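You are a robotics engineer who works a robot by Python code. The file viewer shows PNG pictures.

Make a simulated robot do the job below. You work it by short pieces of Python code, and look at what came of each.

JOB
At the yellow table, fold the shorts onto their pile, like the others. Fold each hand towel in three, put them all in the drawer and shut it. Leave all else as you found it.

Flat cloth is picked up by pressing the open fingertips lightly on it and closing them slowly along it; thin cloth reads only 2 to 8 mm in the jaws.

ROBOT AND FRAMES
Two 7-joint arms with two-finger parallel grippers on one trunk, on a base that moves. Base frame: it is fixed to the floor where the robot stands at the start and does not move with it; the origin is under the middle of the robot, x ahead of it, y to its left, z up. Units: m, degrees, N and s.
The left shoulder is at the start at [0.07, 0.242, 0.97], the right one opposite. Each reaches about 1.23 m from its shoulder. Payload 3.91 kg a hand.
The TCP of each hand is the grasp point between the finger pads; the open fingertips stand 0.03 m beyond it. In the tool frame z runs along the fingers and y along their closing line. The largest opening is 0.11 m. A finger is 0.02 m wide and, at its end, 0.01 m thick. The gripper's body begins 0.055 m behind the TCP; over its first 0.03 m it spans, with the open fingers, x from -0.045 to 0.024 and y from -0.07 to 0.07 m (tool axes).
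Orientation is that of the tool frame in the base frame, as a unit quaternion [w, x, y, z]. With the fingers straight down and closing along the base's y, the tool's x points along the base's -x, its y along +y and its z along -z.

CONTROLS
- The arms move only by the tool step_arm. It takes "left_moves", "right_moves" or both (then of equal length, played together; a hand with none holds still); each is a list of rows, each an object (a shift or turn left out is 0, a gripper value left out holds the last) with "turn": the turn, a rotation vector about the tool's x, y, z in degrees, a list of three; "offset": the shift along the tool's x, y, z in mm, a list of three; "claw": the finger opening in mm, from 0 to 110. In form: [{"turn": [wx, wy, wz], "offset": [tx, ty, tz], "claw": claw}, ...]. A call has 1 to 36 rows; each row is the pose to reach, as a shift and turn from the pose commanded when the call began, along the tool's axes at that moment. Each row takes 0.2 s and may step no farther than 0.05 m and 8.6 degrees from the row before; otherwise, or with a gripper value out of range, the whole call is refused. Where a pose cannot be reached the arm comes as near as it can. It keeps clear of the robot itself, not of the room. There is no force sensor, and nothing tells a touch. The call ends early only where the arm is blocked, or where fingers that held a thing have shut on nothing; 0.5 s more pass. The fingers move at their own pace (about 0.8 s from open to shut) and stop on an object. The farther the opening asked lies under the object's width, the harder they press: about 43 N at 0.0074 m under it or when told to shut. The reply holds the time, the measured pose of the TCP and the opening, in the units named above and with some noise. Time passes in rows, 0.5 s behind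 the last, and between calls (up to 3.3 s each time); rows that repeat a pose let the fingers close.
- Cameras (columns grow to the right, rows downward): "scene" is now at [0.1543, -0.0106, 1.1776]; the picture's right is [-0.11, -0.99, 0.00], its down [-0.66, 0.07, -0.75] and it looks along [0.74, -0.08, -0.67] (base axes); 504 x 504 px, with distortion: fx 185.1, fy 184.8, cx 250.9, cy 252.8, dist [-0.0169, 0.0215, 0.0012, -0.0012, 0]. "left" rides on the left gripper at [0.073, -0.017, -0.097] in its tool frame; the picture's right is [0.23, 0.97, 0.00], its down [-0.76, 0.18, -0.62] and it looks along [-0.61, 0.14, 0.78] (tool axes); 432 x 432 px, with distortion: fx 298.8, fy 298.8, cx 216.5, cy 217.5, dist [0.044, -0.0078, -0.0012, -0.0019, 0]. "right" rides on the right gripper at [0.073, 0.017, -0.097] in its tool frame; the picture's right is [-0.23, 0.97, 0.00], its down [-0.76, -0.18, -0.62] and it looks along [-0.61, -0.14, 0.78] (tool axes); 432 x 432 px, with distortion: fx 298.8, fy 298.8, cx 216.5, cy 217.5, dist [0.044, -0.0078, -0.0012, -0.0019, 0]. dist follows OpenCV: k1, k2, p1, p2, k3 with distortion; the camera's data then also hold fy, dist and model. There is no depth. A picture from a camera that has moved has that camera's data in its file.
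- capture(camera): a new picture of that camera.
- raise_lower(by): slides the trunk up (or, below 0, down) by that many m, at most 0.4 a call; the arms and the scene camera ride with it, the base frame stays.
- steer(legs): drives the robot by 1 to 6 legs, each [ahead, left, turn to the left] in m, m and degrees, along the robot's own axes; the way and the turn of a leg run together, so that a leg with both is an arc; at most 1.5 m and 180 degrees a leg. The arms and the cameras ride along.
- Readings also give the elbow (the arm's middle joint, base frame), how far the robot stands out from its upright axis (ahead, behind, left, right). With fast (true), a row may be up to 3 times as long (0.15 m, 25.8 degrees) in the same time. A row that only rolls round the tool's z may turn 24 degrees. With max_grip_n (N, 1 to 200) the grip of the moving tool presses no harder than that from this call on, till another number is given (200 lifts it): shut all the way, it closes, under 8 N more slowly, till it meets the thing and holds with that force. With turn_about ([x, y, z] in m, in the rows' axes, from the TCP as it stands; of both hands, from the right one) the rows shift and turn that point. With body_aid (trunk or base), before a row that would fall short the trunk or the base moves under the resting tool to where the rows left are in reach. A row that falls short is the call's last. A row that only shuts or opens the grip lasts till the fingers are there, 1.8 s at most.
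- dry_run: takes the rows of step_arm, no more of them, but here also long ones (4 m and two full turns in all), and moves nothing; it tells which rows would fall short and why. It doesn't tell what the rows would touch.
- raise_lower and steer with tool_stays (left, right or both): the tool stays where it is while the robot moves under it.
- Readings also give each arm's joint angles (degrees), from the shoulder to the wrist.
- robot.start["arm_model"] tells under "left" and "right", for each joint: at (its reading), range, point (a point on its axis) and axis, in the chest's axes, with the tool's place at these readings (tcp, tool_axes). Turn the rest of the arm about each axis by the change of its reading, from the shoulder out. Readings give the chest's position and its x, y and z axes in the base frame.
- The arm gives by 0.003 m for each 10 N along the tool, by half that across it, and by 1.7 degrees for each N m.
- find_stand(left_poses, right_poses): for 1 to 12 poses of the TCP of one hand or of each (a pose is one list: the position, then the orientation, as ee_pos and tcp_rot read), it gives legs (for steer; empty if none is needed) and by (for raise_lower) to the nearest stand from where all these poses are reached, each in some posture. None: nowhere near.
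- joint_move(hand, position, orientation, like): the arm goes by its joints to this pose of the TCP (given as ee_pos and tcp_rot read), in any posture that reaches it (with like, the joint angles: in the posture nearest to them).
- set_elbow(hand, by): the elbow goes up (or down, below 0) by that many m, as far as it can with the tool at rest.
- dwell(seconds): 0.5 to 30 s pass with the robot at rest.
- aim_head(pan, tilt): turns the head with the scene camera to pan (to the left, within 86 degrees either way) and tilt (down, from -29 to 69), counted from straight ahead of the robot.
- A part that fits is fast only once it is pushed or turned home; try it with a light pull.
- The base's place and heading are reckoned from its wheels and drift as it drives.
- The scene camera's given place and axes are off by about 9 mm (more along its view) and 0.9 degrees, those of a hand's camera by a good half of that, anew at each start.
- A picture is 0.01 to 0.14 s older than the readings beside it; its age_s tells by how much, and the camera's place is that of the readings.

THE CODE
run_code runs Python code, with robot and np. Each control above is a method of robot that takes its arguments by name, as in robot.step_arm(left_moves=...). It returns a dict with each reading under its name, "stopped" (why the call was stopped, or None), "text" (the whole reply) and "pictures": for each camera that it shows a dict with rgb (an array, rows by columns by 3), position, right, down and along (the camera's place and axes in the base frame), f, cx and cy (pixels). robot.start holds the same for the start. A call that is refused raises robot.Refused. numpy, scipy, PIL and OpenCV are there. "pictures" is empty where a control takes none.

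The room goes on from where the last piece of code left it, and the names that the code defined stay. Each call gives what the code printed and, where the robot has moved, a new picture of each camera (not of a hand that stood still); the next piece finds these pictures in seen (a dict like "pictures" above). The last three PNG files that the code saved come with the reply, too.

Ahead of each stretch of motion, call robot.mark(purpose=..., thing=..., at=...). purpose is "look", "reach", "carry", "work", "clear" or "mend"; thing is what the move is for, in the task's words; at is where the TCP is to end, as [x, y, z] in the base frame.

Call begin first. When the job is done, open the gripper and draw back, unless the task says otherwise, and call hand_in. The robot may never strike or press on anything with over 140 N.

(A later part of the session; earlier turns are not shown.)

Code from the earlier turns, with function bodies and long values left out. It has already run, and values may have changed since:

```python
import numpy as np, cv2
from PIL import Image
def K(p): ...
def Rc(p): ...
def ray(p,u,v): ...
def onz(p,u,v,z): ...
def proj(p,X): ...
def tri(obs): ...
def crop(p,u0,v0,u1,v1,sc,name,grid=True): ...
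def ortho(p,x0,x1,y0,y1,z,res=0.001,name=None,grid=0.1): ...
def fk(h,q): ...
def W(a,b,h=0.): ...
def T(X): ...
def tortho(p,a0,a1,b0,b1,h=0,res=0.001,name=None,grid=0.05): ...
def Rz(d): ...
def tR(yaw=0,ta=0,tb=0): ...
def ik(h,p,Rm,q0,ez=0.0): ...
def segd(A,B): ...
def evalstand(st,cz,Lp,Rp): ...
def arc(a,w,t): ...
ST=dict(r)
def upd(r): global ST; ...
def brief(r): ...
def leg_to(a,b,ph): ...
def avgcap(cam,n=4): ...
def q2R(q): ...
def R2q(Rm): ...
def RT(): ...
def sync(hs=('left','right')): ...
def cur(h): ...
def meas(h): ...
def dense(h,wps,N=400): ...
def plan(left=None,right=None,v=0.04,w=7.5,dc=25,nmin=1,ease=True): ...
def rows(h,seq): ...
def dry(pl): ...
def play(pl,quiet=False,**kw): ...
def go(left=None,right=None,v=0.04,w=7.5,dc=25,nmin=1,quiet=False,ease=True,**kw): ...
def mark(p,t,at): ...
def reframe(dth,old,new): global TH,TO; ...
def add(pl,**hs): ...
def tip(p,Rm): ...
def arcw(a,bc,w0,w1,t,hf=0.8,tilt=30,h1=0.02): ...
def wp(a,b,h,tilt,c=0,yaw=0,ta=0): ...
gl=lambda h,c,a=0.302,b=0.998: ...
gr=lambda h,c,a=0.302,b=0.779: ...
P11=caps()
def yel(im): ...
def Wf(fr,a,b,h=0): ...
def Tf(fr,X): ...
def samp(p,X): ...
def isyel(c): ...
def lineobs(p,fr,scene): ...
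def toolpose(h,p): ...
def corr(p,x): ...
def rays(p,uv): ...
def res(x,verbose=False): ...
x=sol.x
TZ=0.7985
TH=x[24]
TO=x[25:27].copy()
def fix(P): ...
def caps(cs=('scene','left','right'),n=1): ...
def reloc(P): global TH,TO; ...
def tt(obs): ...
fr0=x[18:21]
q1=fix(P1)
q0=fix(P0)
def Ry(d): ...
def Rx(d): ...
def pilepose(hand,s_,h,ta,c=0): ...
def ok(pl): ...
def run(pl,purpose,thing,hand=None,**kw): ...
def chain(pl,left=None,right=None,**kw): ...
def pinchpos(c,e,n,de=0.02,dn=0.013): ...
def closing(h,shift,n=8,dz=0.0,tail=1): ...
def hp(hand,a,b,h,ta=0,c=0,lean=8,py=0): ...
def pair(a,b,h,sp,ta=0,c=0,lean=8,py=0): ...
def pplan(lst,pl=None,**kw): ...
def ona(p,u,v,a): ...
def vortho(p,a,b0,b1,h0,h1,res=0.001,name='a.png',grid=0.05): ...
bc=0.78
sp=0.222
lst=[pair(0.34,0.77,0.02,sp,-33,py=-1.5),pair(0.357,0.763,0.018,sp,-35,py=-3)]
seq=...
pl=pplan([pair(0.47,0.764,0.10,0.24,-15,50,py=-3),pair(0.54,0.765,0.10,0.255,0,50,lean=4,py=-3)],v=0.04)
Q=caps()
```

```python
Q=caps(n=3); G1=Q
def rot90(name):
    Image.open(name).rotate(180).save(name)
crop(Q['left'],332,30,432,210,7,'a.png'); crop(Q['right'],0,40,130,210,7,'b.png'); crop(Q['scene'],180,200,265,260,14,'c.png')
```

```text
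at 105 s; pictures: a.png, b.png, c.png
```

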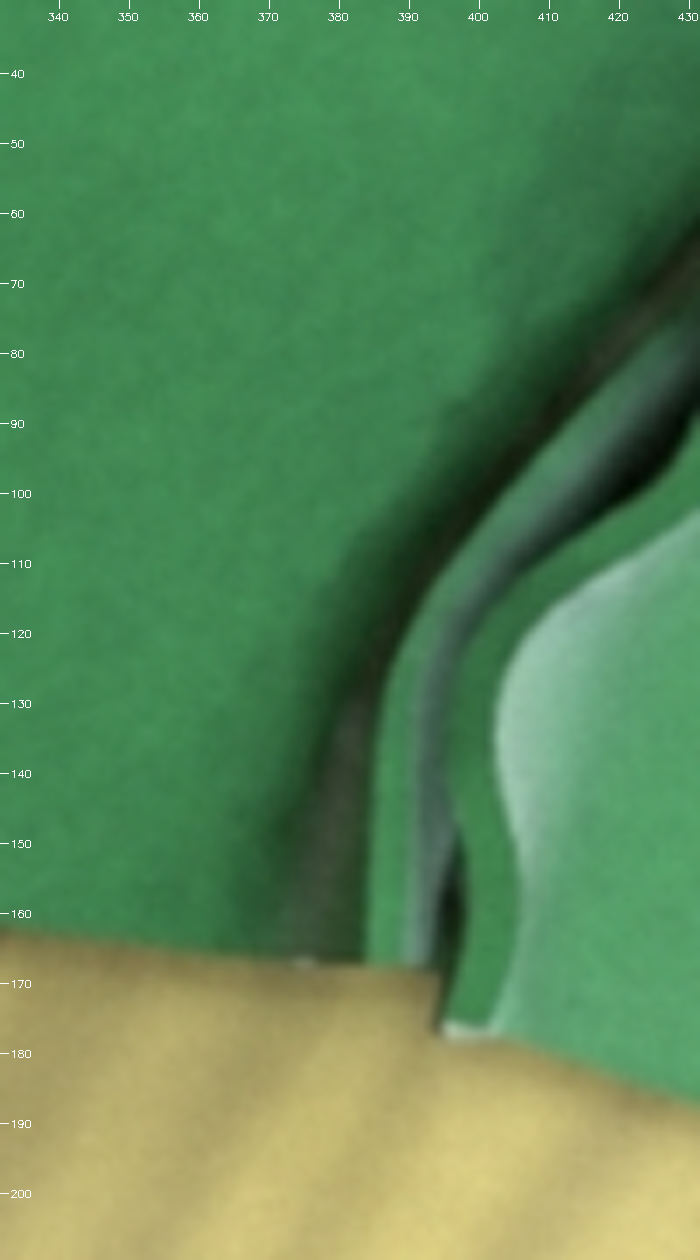

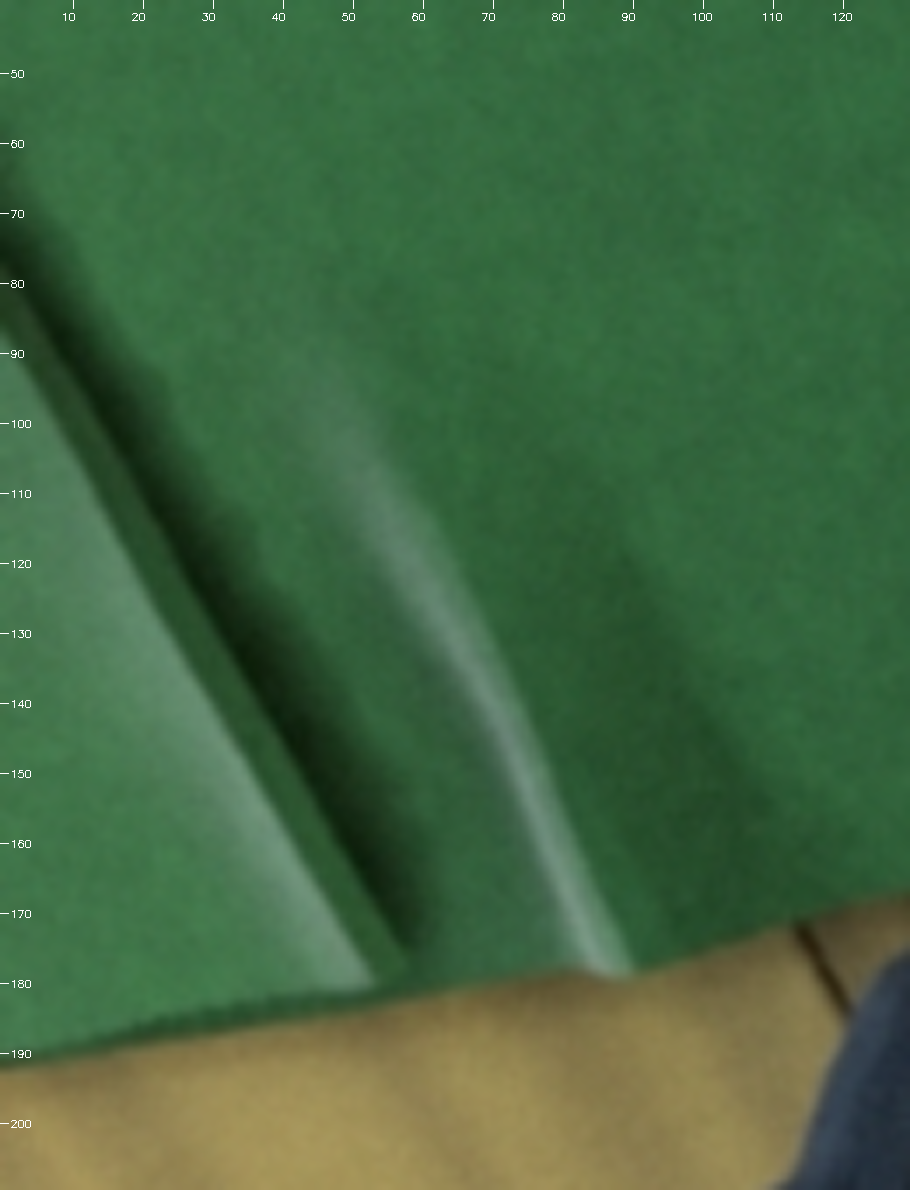

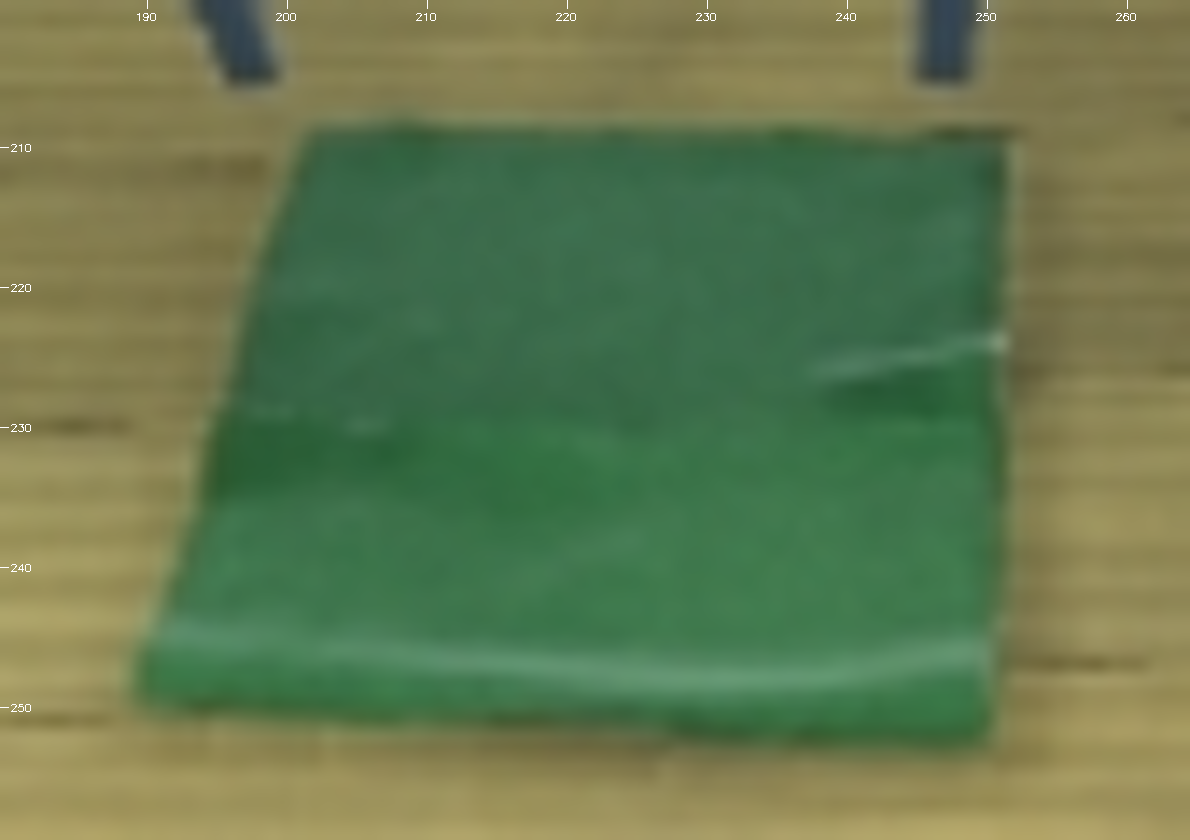

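```python
print('flap L',tt([(Q['left'],398,176),(Q['scene'],195.3,229.5)]))
for h in (0.01,0.02,0.03): print(h,np.round(T(onz(Q['left'],398,176,TZ+h)),3),np.round(T(onz(Q['left'],386,167,TZ+h)),3),np.round(T(onz(Q['right'],55,179,TZ+h)),3),np.round(T(onz(Q['right'],86,179,TZ+h)),3))
for uv in [(189.3,250),(220,251.3),(250,252.8)]: print(np.round(T(onz(Q['scene'],*uv,TZ+0.01)),3))
print(np.round(T(onz(Q['left'],131,105,TZ+0.004)),3),np.round(T(onz(Q['right'],278,141,TZ+0.004)),3))
```

```text
flap L (array([0.407, 0.91 , 0.033]), [array([ 0. , -0.1]), array([-0., -0.])])
0.01 [0.389 0.919 0.01 ] [0.403 0.913 0.01 ] [0.399 0.628 0.01 ] [0.423 0.621 0.01 ]
0.02 [0.397 0.915 0.02 ] [0.41 0.91 0.02] [0.406 0.631 0.02 ] [0.429 0.624 0.02 ]
0.03 [0.405 0.911 0.03 ] [0.417 0.906 0.03 ] [0.413 0.634 0.03 ] [0.435 0.628 0.03 ]
[0.292 0.931 0.01 ]
[0.274 0.784 0.01 ]
[0.255 0.641 0.01 ]
[0.606 0.9   0.004] [0.58  0.606 0.004]
at 105 s; pictures: none, as the robot has not moved
```

```python
def edgegrasp(cL,cR,inw,de=0.022,dn=0.013,op=50,lean=4,hz=0.0005,shift=0.010,pl=None,via=None,v=0.035):
    """cL,cR: corners (a,b); inw=+1 if the cloth lies toward +a of the edge, else -1"""
    cL=np.array(cL);cR=np.array(cR); d=cL-cR; wd=np.linalg.norm(d); py=np.degrees(np.arctan2(-d[0],d[1])); ua=Rz(py)[:2,0]*inw
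    c=(cL+cR)/2+ua*dn; sp=wd-2*de
    pl=pplan((via or [])+[pair(c[0],c[1],0.022,sp,0,op,lean,py)],pl,v=v)
    seq=[pair(c[0],c[1],h,sp,0,op,lean,py) for h in(0.01,0.004,hz,hz)]
    n=8
    seq+=[pair(*(c+ua*shift*min(i,n)/n),hz,sp,0,op*max(0,1-i/n),lean,py) for i in range(1,n+2)]
    add(pl,left=[q[0] for q in seq],right=[q[1] for q in seq])
    return pl,c+ua*shift,sp,py
pl,c,sp,py=edgegrasp((0.606,0.900),(0.580,0.606),-1); print(c,sp,py)
run(pl,'mend','green hand towel')
```

```text
[0.57008942 0.75502611] 0.2511474207917122 -5.0538260500643695
left [0.5824 0.8814 0.0351] w 0.0074 q [76.4, 21.1, -97.9, 48.7, -88.0, 69.7, -67.6] elb [0.14 1.09 0.39]
right [0.5595 0.6275 0.035 ] w 0.0077 q [78.2, 14.1, -102.9, 51.7, -86.4, 67.2, -47.3] elb [0.16 0.34 0.4 ]
base [-0.431  0.682] 0.5 chest z 1.3168 t 108.7 stopped None
at 109 s; pictures: scene, right, left
```

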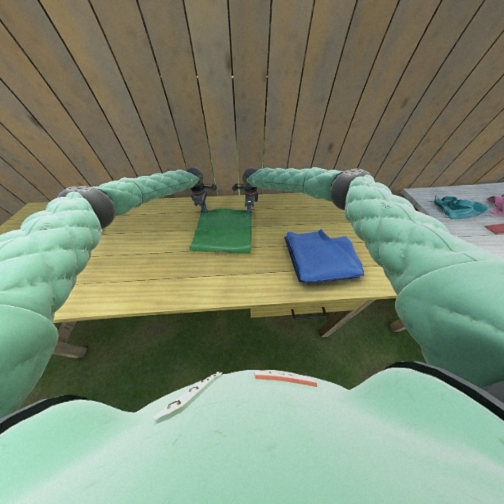

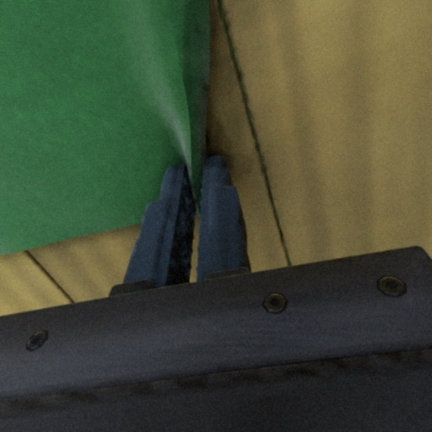

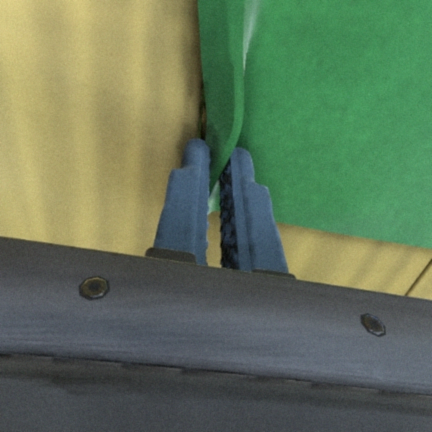

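```python
pl=pplan([pair(0.53,0.75,0.15,sp,3,0,4,-4),pair(0.47,0.71,0.57,sp,15,0,4,0)],v=0.042)
run(pl,'mend','green hand towel',quiet=True)
lg=leg_to(-0.45,1.0,0); print(lg)
mark('carry','green hand towel',[0.45,1.15,0.6])
r=upd(robot.steer(legs=[lg])); sync()
Q=caps(); reloc(Q); brief(ST)
print(cur('left')[0],cur('right')[0])
am=(cur('left')[0][0]+cur('right')[0][0])/2+0.008
vortho(Q['scene'],am,0.8,1.25,0,0.66,0.0007)
G2=Q
crop(Q['scene'],310,290,470,360,8,'b.png')
```

```text
[-0.017895867210603718, 0.31846984667463957, -0.4561733669726564]
reloc 146 24 dth 0.3 dO [ 0.007  -0.0024]
left [0.4414 1.1484 0.6009] w 0.004 q [110.2, 35.6, -90.3, 86.6, -84.0, 89.4, -39.0] elb [0.05 1.53 0.68]
right [0.4413 0.8928 0.5985] w 0.0062 q [113.1, 32.0, -94.9, 85.6, -81.3, 86.4, -36.6] elb [0.06 0.5  0.7 ]
base [-0.452  0.999] 0.1 chest z 1.3164 t 115.9 stopped None
[0.44136467 1.14836468 0.6009    ] [0.44125287 0.89280757 0.5985    ]
at 118 s; pictures: scene, right, left, a.png, b.png
```

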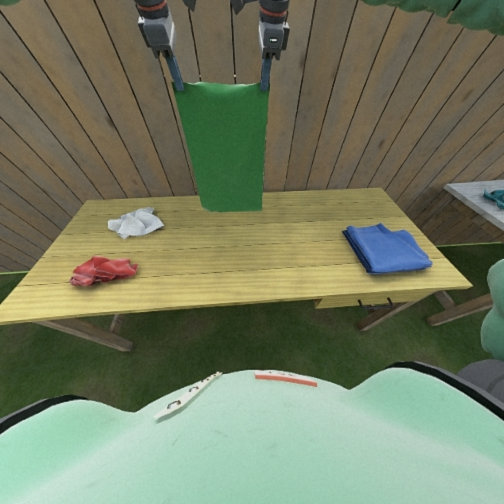

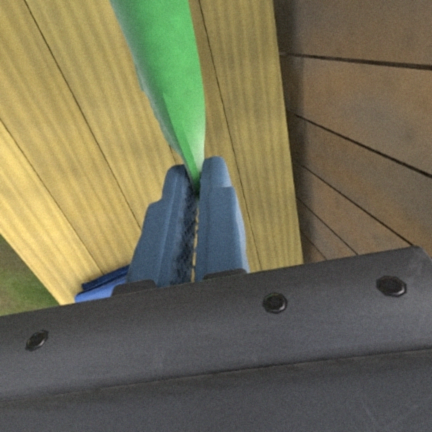

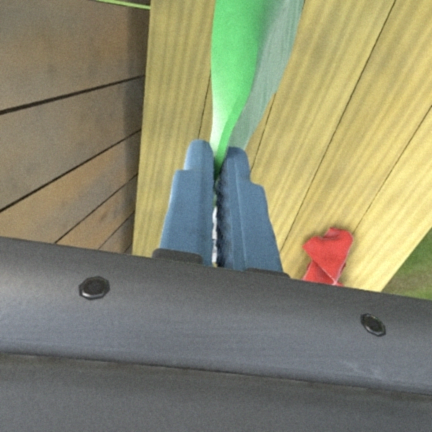

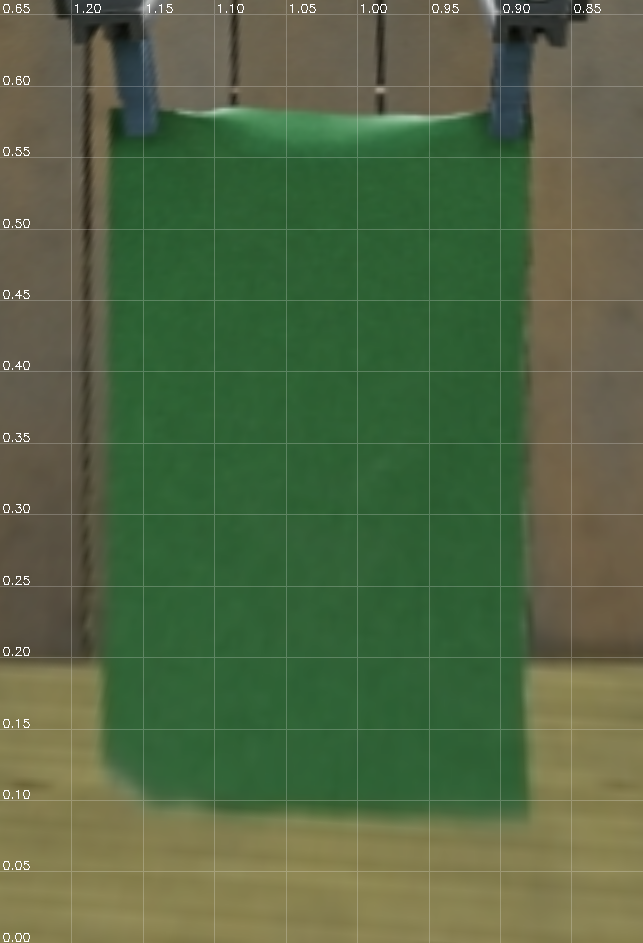

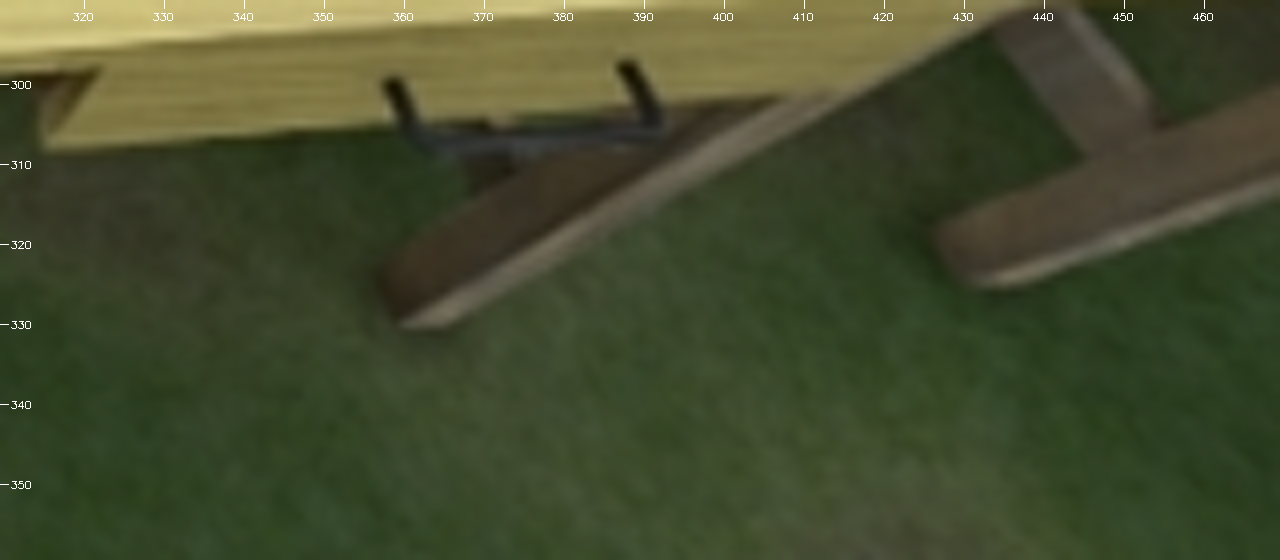

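```python
def layfold(af,bc,sp,H,x,lean=4):
    rem=H-x
    lst=[pair(af-0.01,bc,H+0.06,sp,15,0,lean),pair(af-0.002,bc,H+0.012,sp,15,0,lean),pair(af-0.115,bc,H-0.105,sp,15,0,lean),pair(af-0.235,bc,H-0.223,sp,10,0,lean),
         pair(af-x-0.007,bc,rem+0.01,sp,0,0,lean),pair(af-x-0.004,bc,rem-0.012,sp,-6,0,lean),pair(af-x+rem*0.43,bc,rem*0.53,sp,-14,0,lean),pair(af-x+rem-0.022,bc,0.03,sp,-22,0,lean)]
    return pplan(lst,v=0.032)
bc=1.0
pl=layfold(0.50,bc,sp,0.483,0.338)
run(pl,'work','green hand towel')
Q=caps()
tortho(Q['scene'],0.05,0.62,0.72,1.28,0.004,0.0006,'a.png',0.05);
```

```text
left [0.298  1.1304 0.0556] w 0.004 q [79.0, 34.1, -104.1, 88.8, -78.8, 78.8, -37.3] elb [0.08 1.52 0.42]
right [0.2983 0.8754 0.0561] w 0.004 q [81.7, 33.1, -108.1, 88.6, -76.3, 76.4, -37.7] elb [0.08 0.49 0.44]
base [-0.452  0.999] 0.1 chest z 1.3157 t 124.2 stopped None
at 124 s; pictures: scene, right, left, a.png
```

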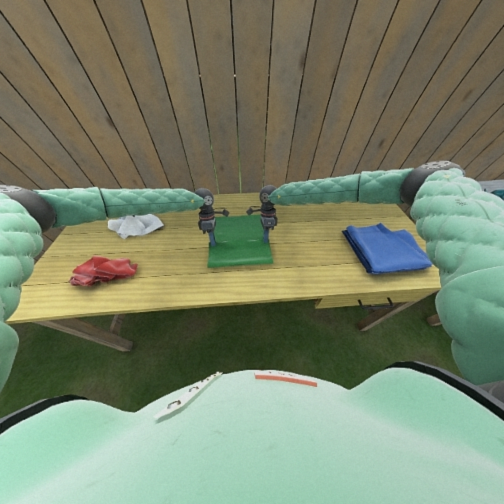

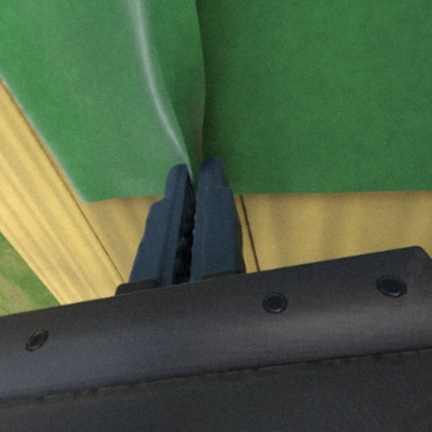

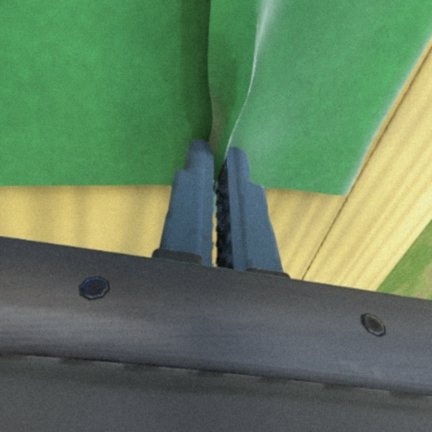

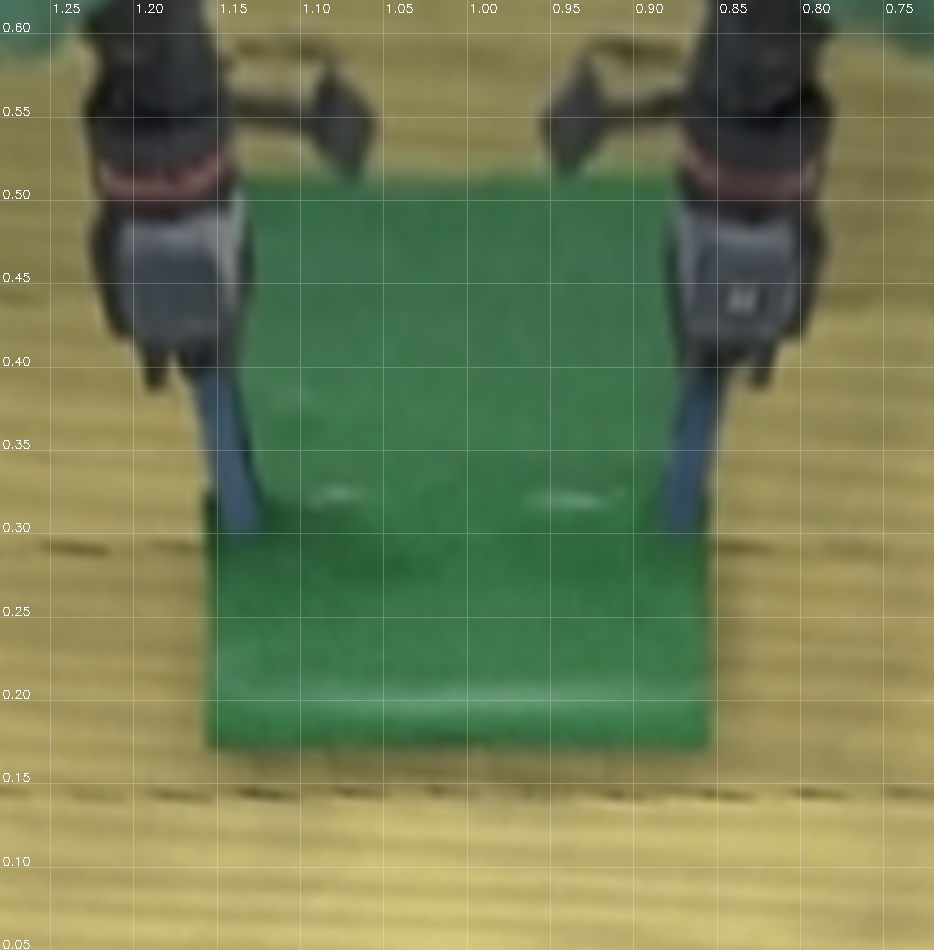

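```python
def addp(pl,seq): return add(pl,left=[q[0] for q in seq],right=[q[1] for q in seq])
def release(pl,a,bc,sp,sg,py=0,lean=4,h=0.03,ta=22):
    ua=Rz(py)[:2,0]*sg
    P=lambda d,hh,t,c: pair(*(np.array([a,bc])+ua*d),hh,sp,-sg*t,c,lean,py)
    return addp(pl,[P(0.0,h,ta,0),P(0.001,h+0.001,ta,12),P(0.004,h+0.005,ta,26),P(0.012,h+0.014,ta,38),P(0.028,h+0.034,ta-3,46)])
pl=addp({},[pair(0.293,1.003,0.03,sp,-22,0,4)])
release(pl,0.301,1.004,sp,+1)
run(pl,'work','green hand towel',quiet=True)
pl=pplan([pair(0.41,1.005,0.10,sp,-10,50,4),pair(0.485,1.005,0.075,sp,0,50,4)],v=0.04)
run(pl,'reach','green hand towel')
Q=caps()
tortho(Q['scene'],0.05,0.62,0.72,1.28,0.004,0.0006,'a.png',0.05);
tortho(Q['left'],0.26,0.6,1.04,1.26,0.004,0.0004,'b.png',0.02);
tortho(Q['right'],0.26,0.6,0.76,0.98,0.004,0.0004,'c.png',0.02);
```

```text
left [0.4856 1.135  0.1035] w 0.0499 q [82.7, 27.7, -101.9, 72.0, -89.0, 70.1, -45.6] elb [0.11 1.46 0.45]
right [0.4867 0.8797 0.1045] w 0.0502 q [84.7, 25.9, -105.5, 71.1, -86.2, 68.6, -45.3] elb [0.12 0.56 0.46]
base [-0.452  0.999] 0.1 chest z 1.3172 t 128.2 stopped None
at 128 s; pictures: scene, right, left, a.png, b.png, c.png
```

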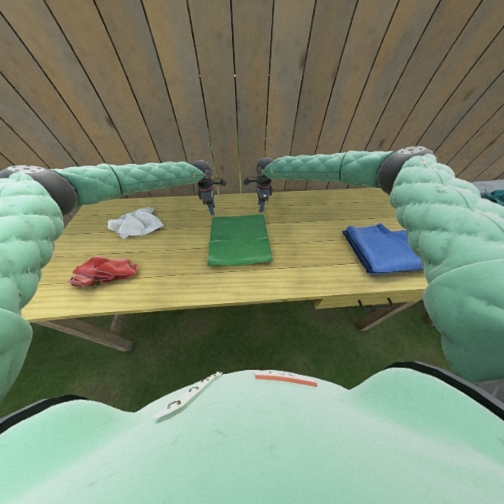

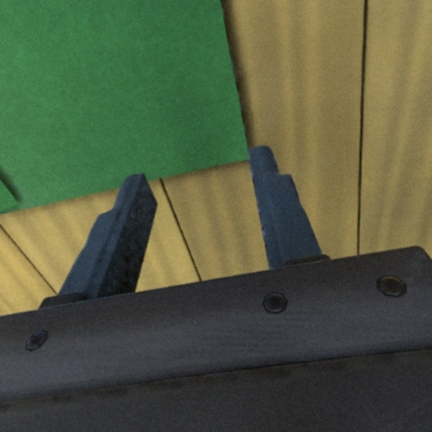

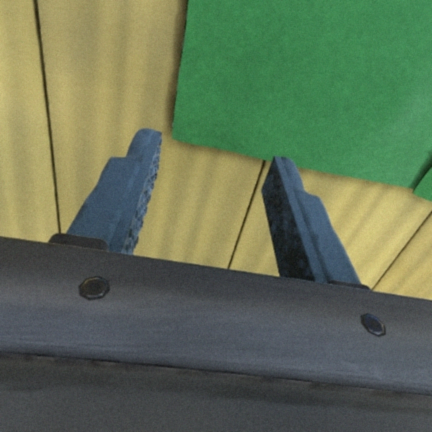

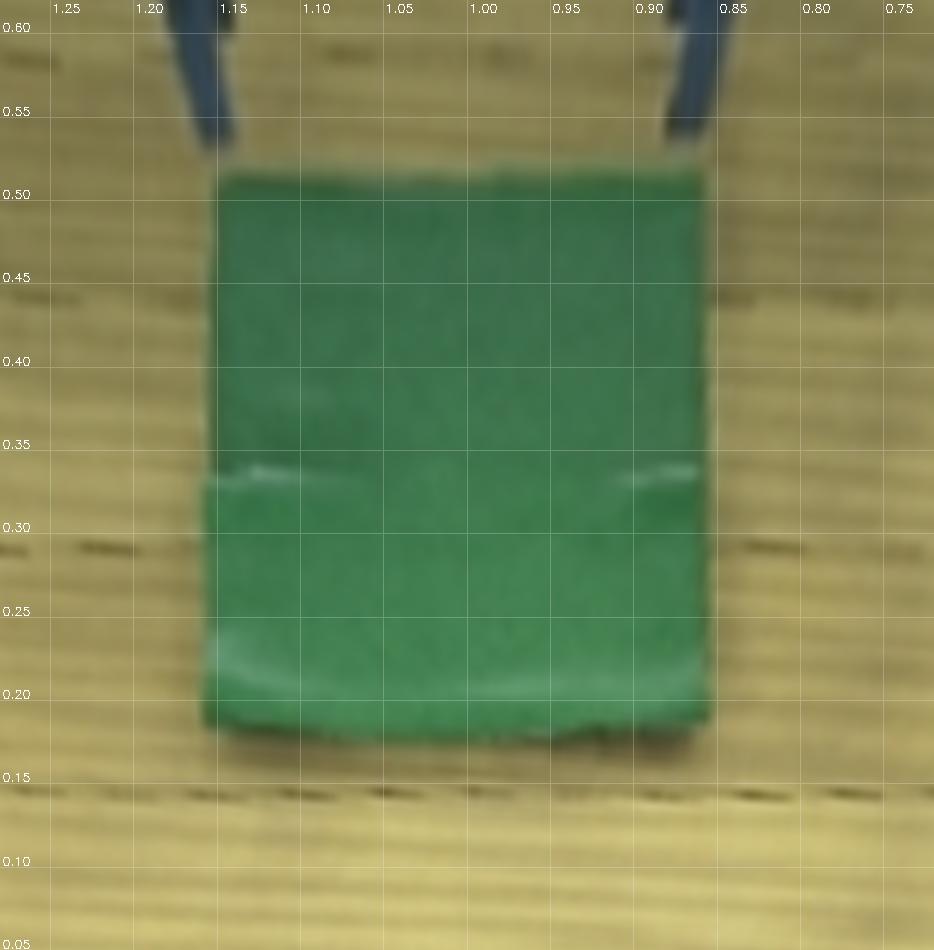

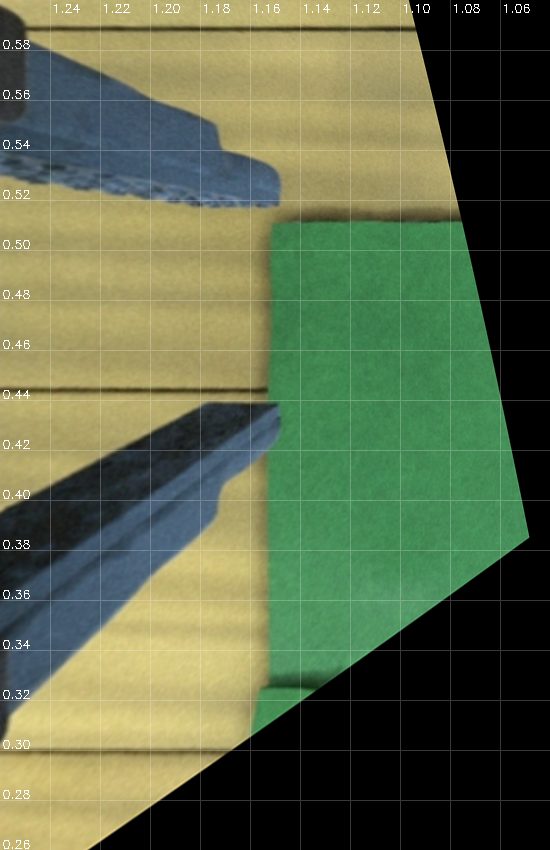

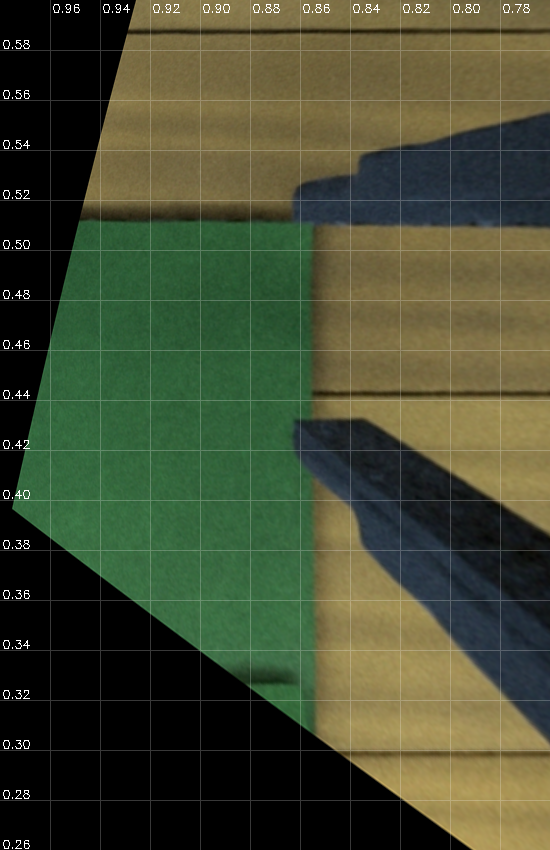

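```python
pl,c,sp,py=edgegrasp((0.511,1.151),(0.511,0.855),-1,shift=0.017); print(c,sp,py)
run(pl,'reach','green hand towel')
assert min(ST['left_gripper_width'],ST['right_gripper_width'])>0.002
def fold2(c,sp,py,d,hend=0.045):
    """c: tip centre at grasp; d: distance from tips to the fold line"""
    ua=Rz(py)[:2,0]
    P=lambda s_,h,t: pair(*(c-ua*s_),h,sp,t,0,4,py)
    return pplan([P(0.02,0.04,0),P(d*0.5,d*0.7,3),P(d*0.96,d*0.93,10),P(d*1.42,d*0.63,17),P(2*d-0.022,hend,22)],v=0.028),c-ua*(2*d-0.022)
pl,ce=fold2(c,sp,py,0.143); print(ce)
run(pl,'work','green hand towel')
Q=caps()
tortho(Q['scene'],0.05,0.5,0.76,1.24,0.012,0.0005,'a.png',0.02);
```

```text
[0.481 1.003] 0.25200000000000006 -0.0
left [0.4836 1.1329 0.0349] w 0.0068 q [78.3, 25.7, -102.6, 67.7, -90.8, 66.1, -47.2] elb [0.11 1.44 0.41]
right [0.4837 0.8785 0.0352] w 0.0059 q [80.7, 24.1, -107.2, 67.2, -87.5, 64.1, -46.8] elb [0.12 0.57 0.43]
base [-0.452  0.999] 0.1 chest z 1.3172 t 131.4 stopped None
[0.217 1.003]
left [0.2068 1.1338 0.0718] w 0.0037 q [79.9, 45.1, -110.7, 120.6, -135.4, 64.1, -0.4] elb [0.02 1.6  0.43]
right [0.2066 0.8786 0.0719] w 0.0031 q [84.1, 42.5, -115.6, 120.3, -134.7, 62.5, 2.9] elb [0.03 0.42 0.46]
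base [-0.452  0.999] 0.1 chest z 1.3157 t 135.0 stopped None
at 135 s; pictures: scene, right, left, a.png
```

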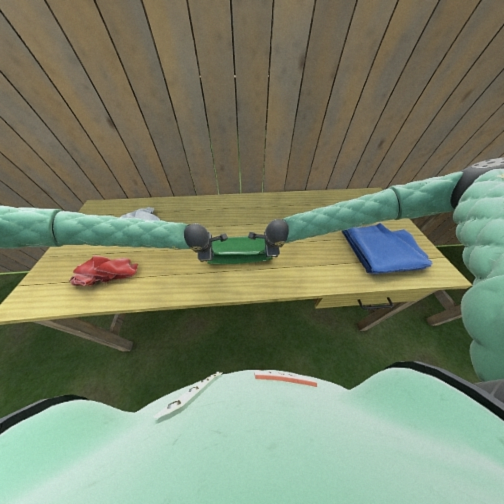

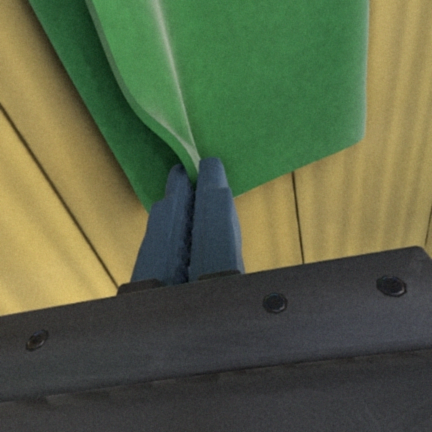

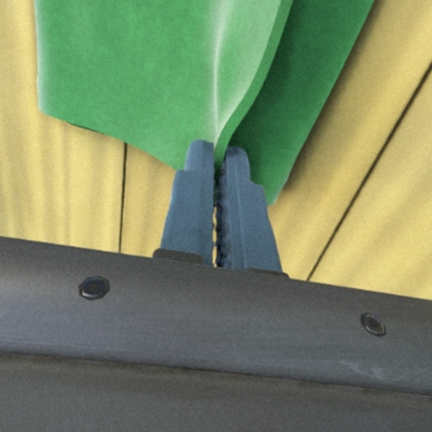

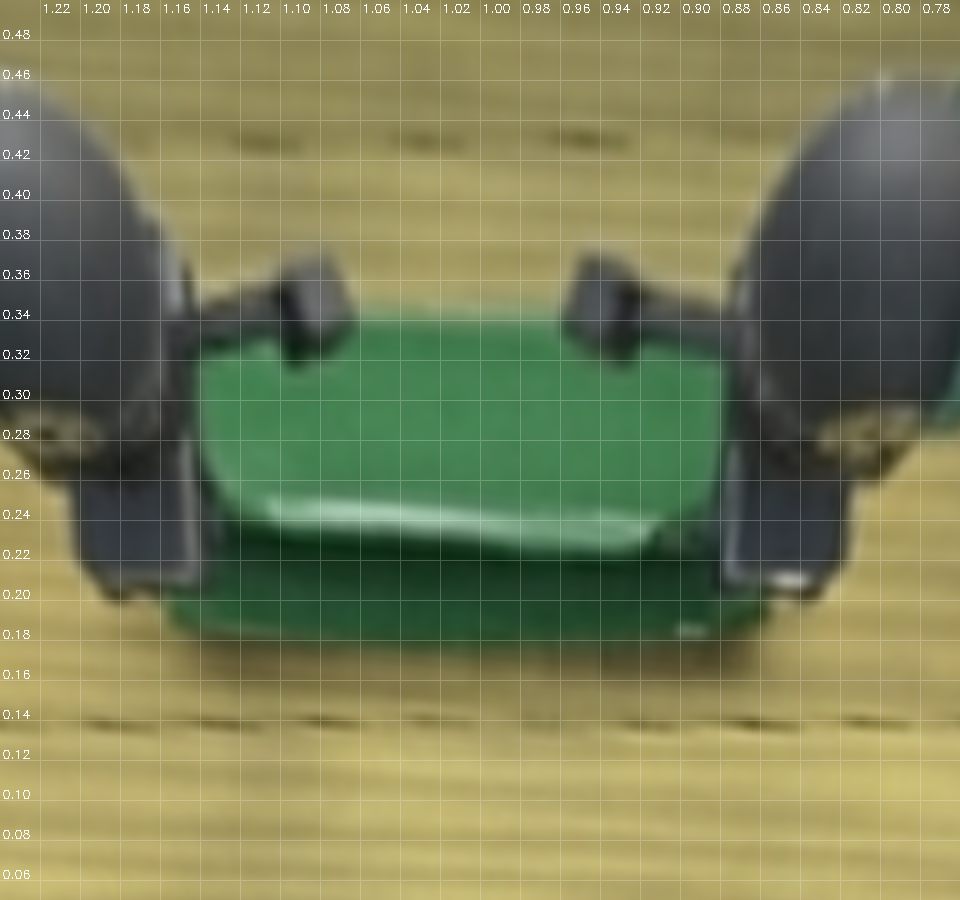

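```python
pl=release({},ce[0]-0.002,ce[1],sp,-1,h=0.045)
pplan([pair(0.16,ce[1],0.13,sp,10,50,4)],pl,v=0.04)
run(pl,'clear','green hand towel')
Q=caps()
tortho(Q['scene'],0.05,0.5,0.76,1.24,0.012,0.0005,'a.png',0.02);
fr2=x[24:27]; fr1=x[21:24]; frN=np.array([TH,*TO])
def toN(p,fr):
    """re-express a picture taken under table frame fr in the present frame"""
    Rr=Rz(np.degrees(TH-fr[0])); q=dict(p); q['position']=Rr@(p['position']-[fr[1],fr[2],0])+[*TO,0]
    for k in('right','down','along'): q[k]=Rr@p[k]
    return q
A0=toN(q0['scene'],fr0);A1=toN(q1['scene'],fr0);A11=toN(fix(P11)['scene'],fr2);AG=G2['scene']
crop(A0,195,230,260,265,18,'b.png'); crop(A11,240,295,340,330,12,'c.png')
```

```text
left [0.1552 1.1335 0.1586] w 0.0502 q [86.9, 47.3, -108.3, 127.1, -115.0, 69.8, -5.0] elb [0.01 1.62 0.49]
right [0.1556 0.8779 0.1588] w 0.0505 q [91.2, 44.9, -113.1, 126.7, -114.2, 67.1, -2.6] elb [0.02 0.4  0.52]
base [-0.452  0.999] 0.1 chest z 1.319 t 137.0 stopped None
at 137 s; pictures: scene, right, left, a.png, b.png, c.png
```

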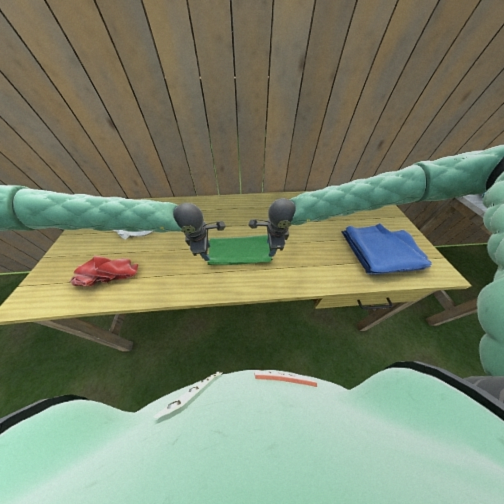

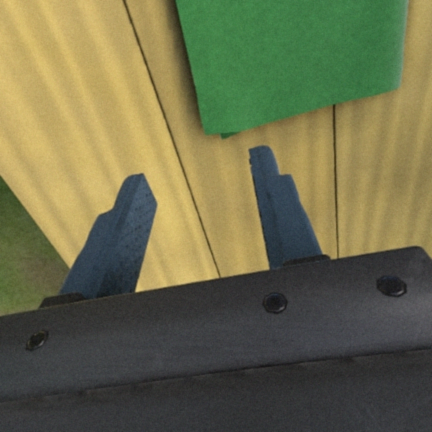

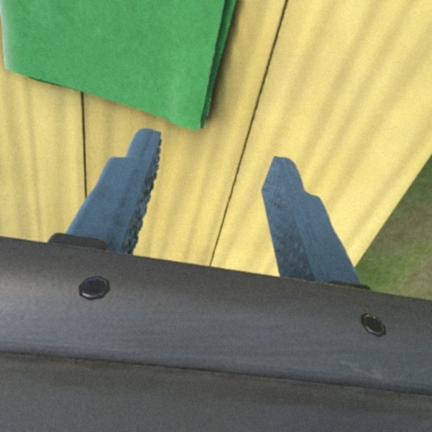

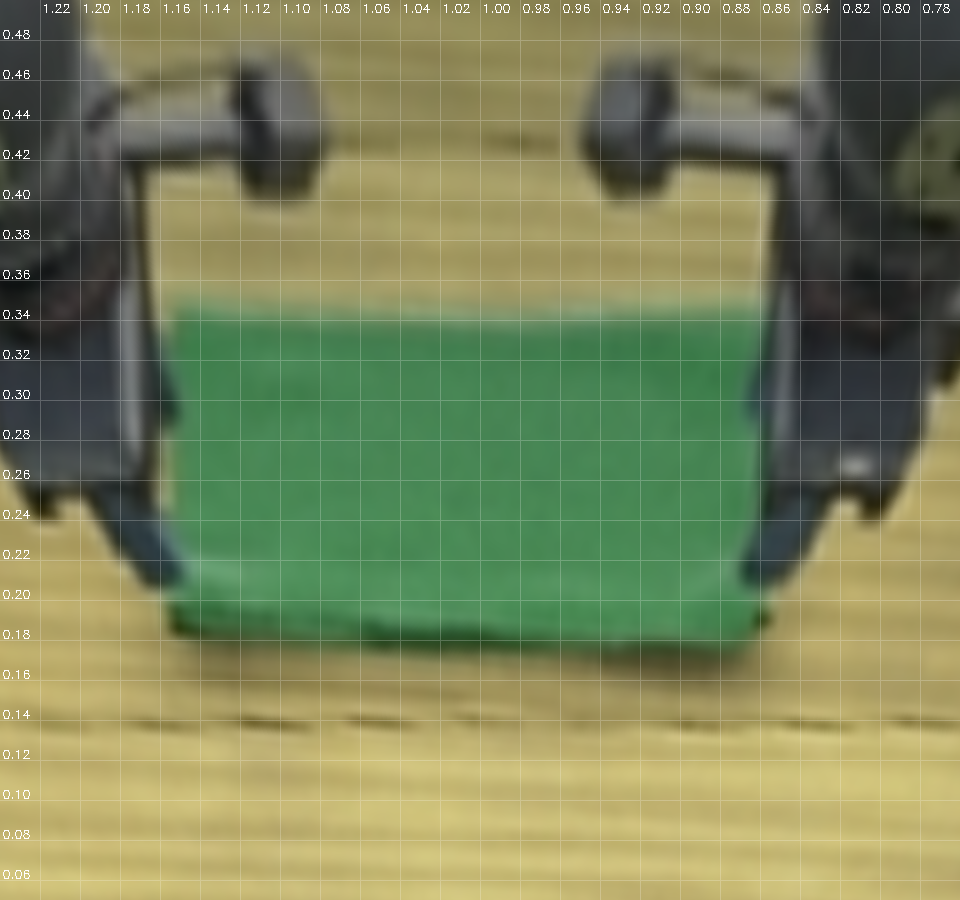

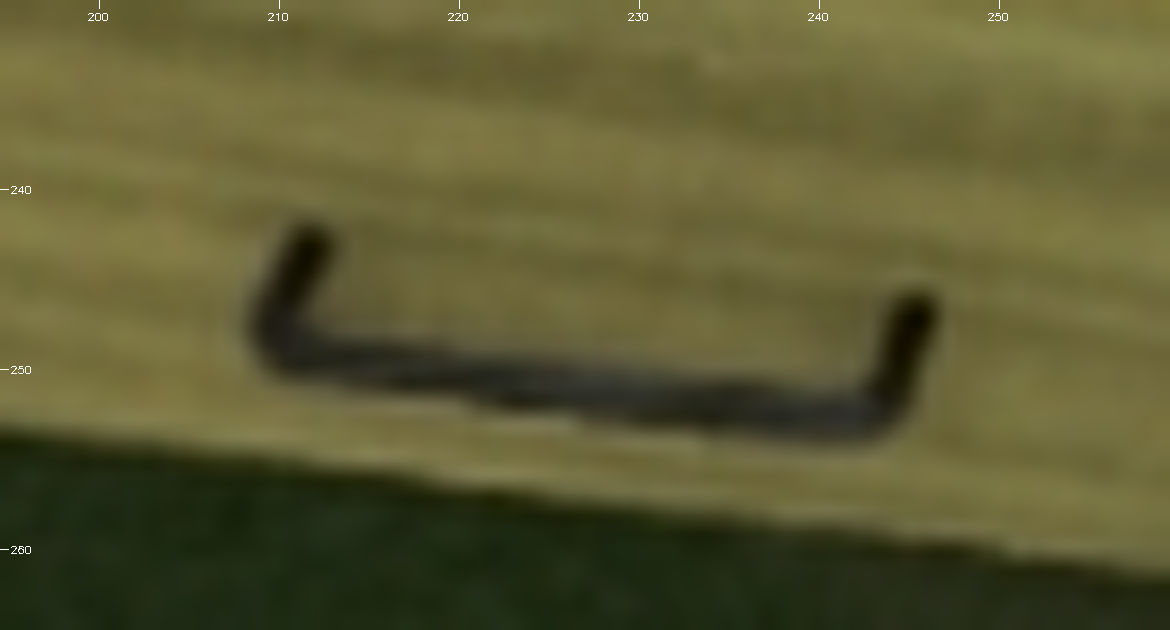

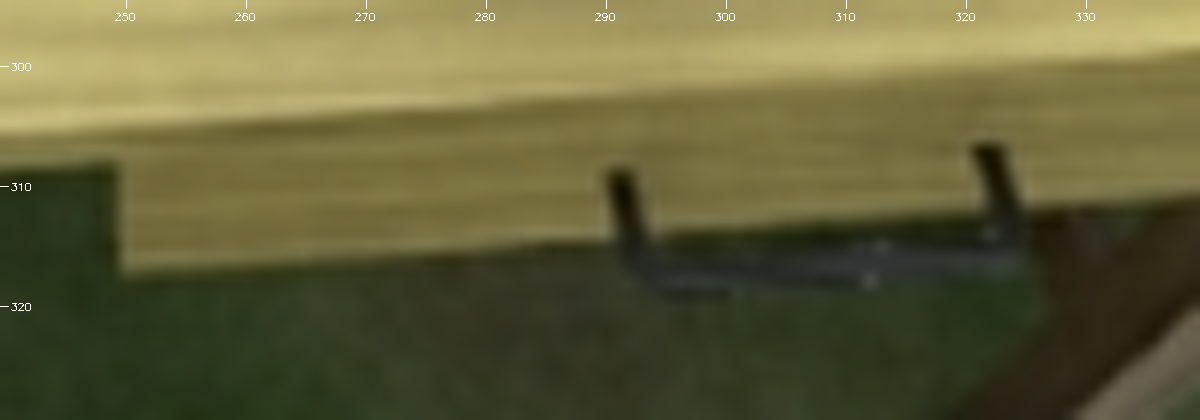

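```python
GP=Q
print('post L',tt([(A0,211.8,243),(A11,291.2,309),(AG,358.4,299.7),(A1,270,290.5)]))
print('post R',tt([(A0,245.5,246.8),(A11,321.8,307),(AG,387.8,297.6),(A1,294.3,301.8)]))
print('bar L',tt([(A0,209.3,248.8),(A11,292.8,317.8),(AG,361.7,307.8)]))
print('bar R',tt([(A0,243.8,252.8),(A11,324,315.5),(AG,391.8,305.5)]))
print('front BL',tt([(A0,174.5,250),(A11,249.7,317),(AG,315.2,308.2),(toN(q0['left'],fr0),201,122)]))
print('front BR',tt([(A0,289,264.5),(toN(q0['right'],fr0),243,37.5)]))
```

```text
post L (array([ 0.006,  0.471, -0.096]), [array([0.1, 0.1]), array([0. , 0.1]), array([ 0.1, -0.4]), array([-0.3,  0.1])])
post R (array([ 0.005,  0.331, -0.094]), [array([-0.2,  0.1]), array([ 0.2, -0.1]), array([-0. , -0.4]), array([-0.2,  0.4])])
bar L (array([-0.032,  0.471, -0.098]), [array([-0.5,  0.5]), array([ 0.1, -0.1]), array([ 0.2, -0.4])])
bar R (array([-0.032,  0.331, -0.097]), [array([-0.5,  0.5]), array([ 0.3, -0.2]), array([ 0.1, -0.3])])
front BL (array([ 0.006,  0.656, -0.163]), [array([-0.1,  0.3]), array([0.2, 0.1]), array([ 0.1, -0.4]), array([1.7, 1.1])])
front BR (array([ 0.007,  0.147, -0.164]), [array([0.2, 0.1]), array([0.9, 0.3])])
at 137 s; pictures: none, as the robot has not moved
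```

```python
BAR=np.array([-0.033,0.401,-0.097])
def hg(ta,lean,d=0.0,back=0.0,c=36,deep=0.014,bb=0.0):
    Rm=Ry(-ta)@tR(-90,0,lean)
    return (BAR+[-d,bb,0]+Rm[:,2]*(deep-0.03-back),Rm,c)
for ta,lean in [(40,0),(40,-15),(40,15),(45,-30),(60,0),(80,0)]:
    pl=plan(right=[wp(0.0,0.6,0.12,0,45,yaw=-90,ta=20),hg(ta,lean,back=0.08),hg(ta,lean),hg(ta,lean,0.28)],v=0.045)
    print(ta,lean,ok(pl))
```

```text
23 rows: right hand would fall short: row 14, 15, 16, 17, 18, 19, 20, 21, 22, 23 (row 14: joint 3, 5 at its end (1 is at the shoulder); short by 0.023 m and 2.0 degrees; another posture of the arm reaches the last pose; with body_aid the robot looks for a place from which the rows are in reach)
40 0 False
23 rows: right hand would fall short: row 12, 13, 14, 15, 16, 17, 18, 19, 20, 21, 22, 23 (row 12: joint 3, 5 at its end (1 is at the shoulder); short by 0.012 m and 1.0 degrees; another posture of the arm reaches the last pose; with body_aid the robot looks for a place from which the rows are in reach)
40 -15 False
24 rows: right hand would fall short: row 16, 17, 18, 19, 20, 21 (row 16: joint 3, 5 at its end (1 is at the shoulder); short by 0.022 m and 0.0 degrees; another posture of the arm reaches the last pose; with body_aid the robot looks for a place from which the rows are in reach)
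40 15 False
23 rows: right hand would fall short: row 9, 11, 12, 13, 14, 15, 16, 17, 18, 19, 20, 21, 22, 23 (row 9: joint 4 at its end (1 is at the shoulder); short by 0.043 m and 7.0 degrees; another posture of the arm reaches the last pose; with body_aid the robot looks for a place from which the rows are in reach)
45 -30 False
24 rows: right hand would fall short: row 9, 12, 13, 14, 15, 16, 17, 18, 19, 20, 21, 22, 23, 24 (row 9: joint 4 at its end (1 is at the shoulder); short by 0.043 m and 6.0 degrees; another posture of the arm reaches the last pose; with body_aid the robot looks for a place from which the rows are in reach)
60 0 False
25 rows: right hand would fall short: row 8, 9, 11, 12, 13, 14, 15, 16, 17, 18, 19, 20, 21, 22, 23, 24, 25 (row 8: joint 4 at its end (1 is at the shoulder); short by 0.02 m and 2.0 degrees; another posture of the arm reaches the last pose; with body_aid the robot looks for a place from which the rows are in reach)
80 0 False
at 137 s; pictures: scene
```

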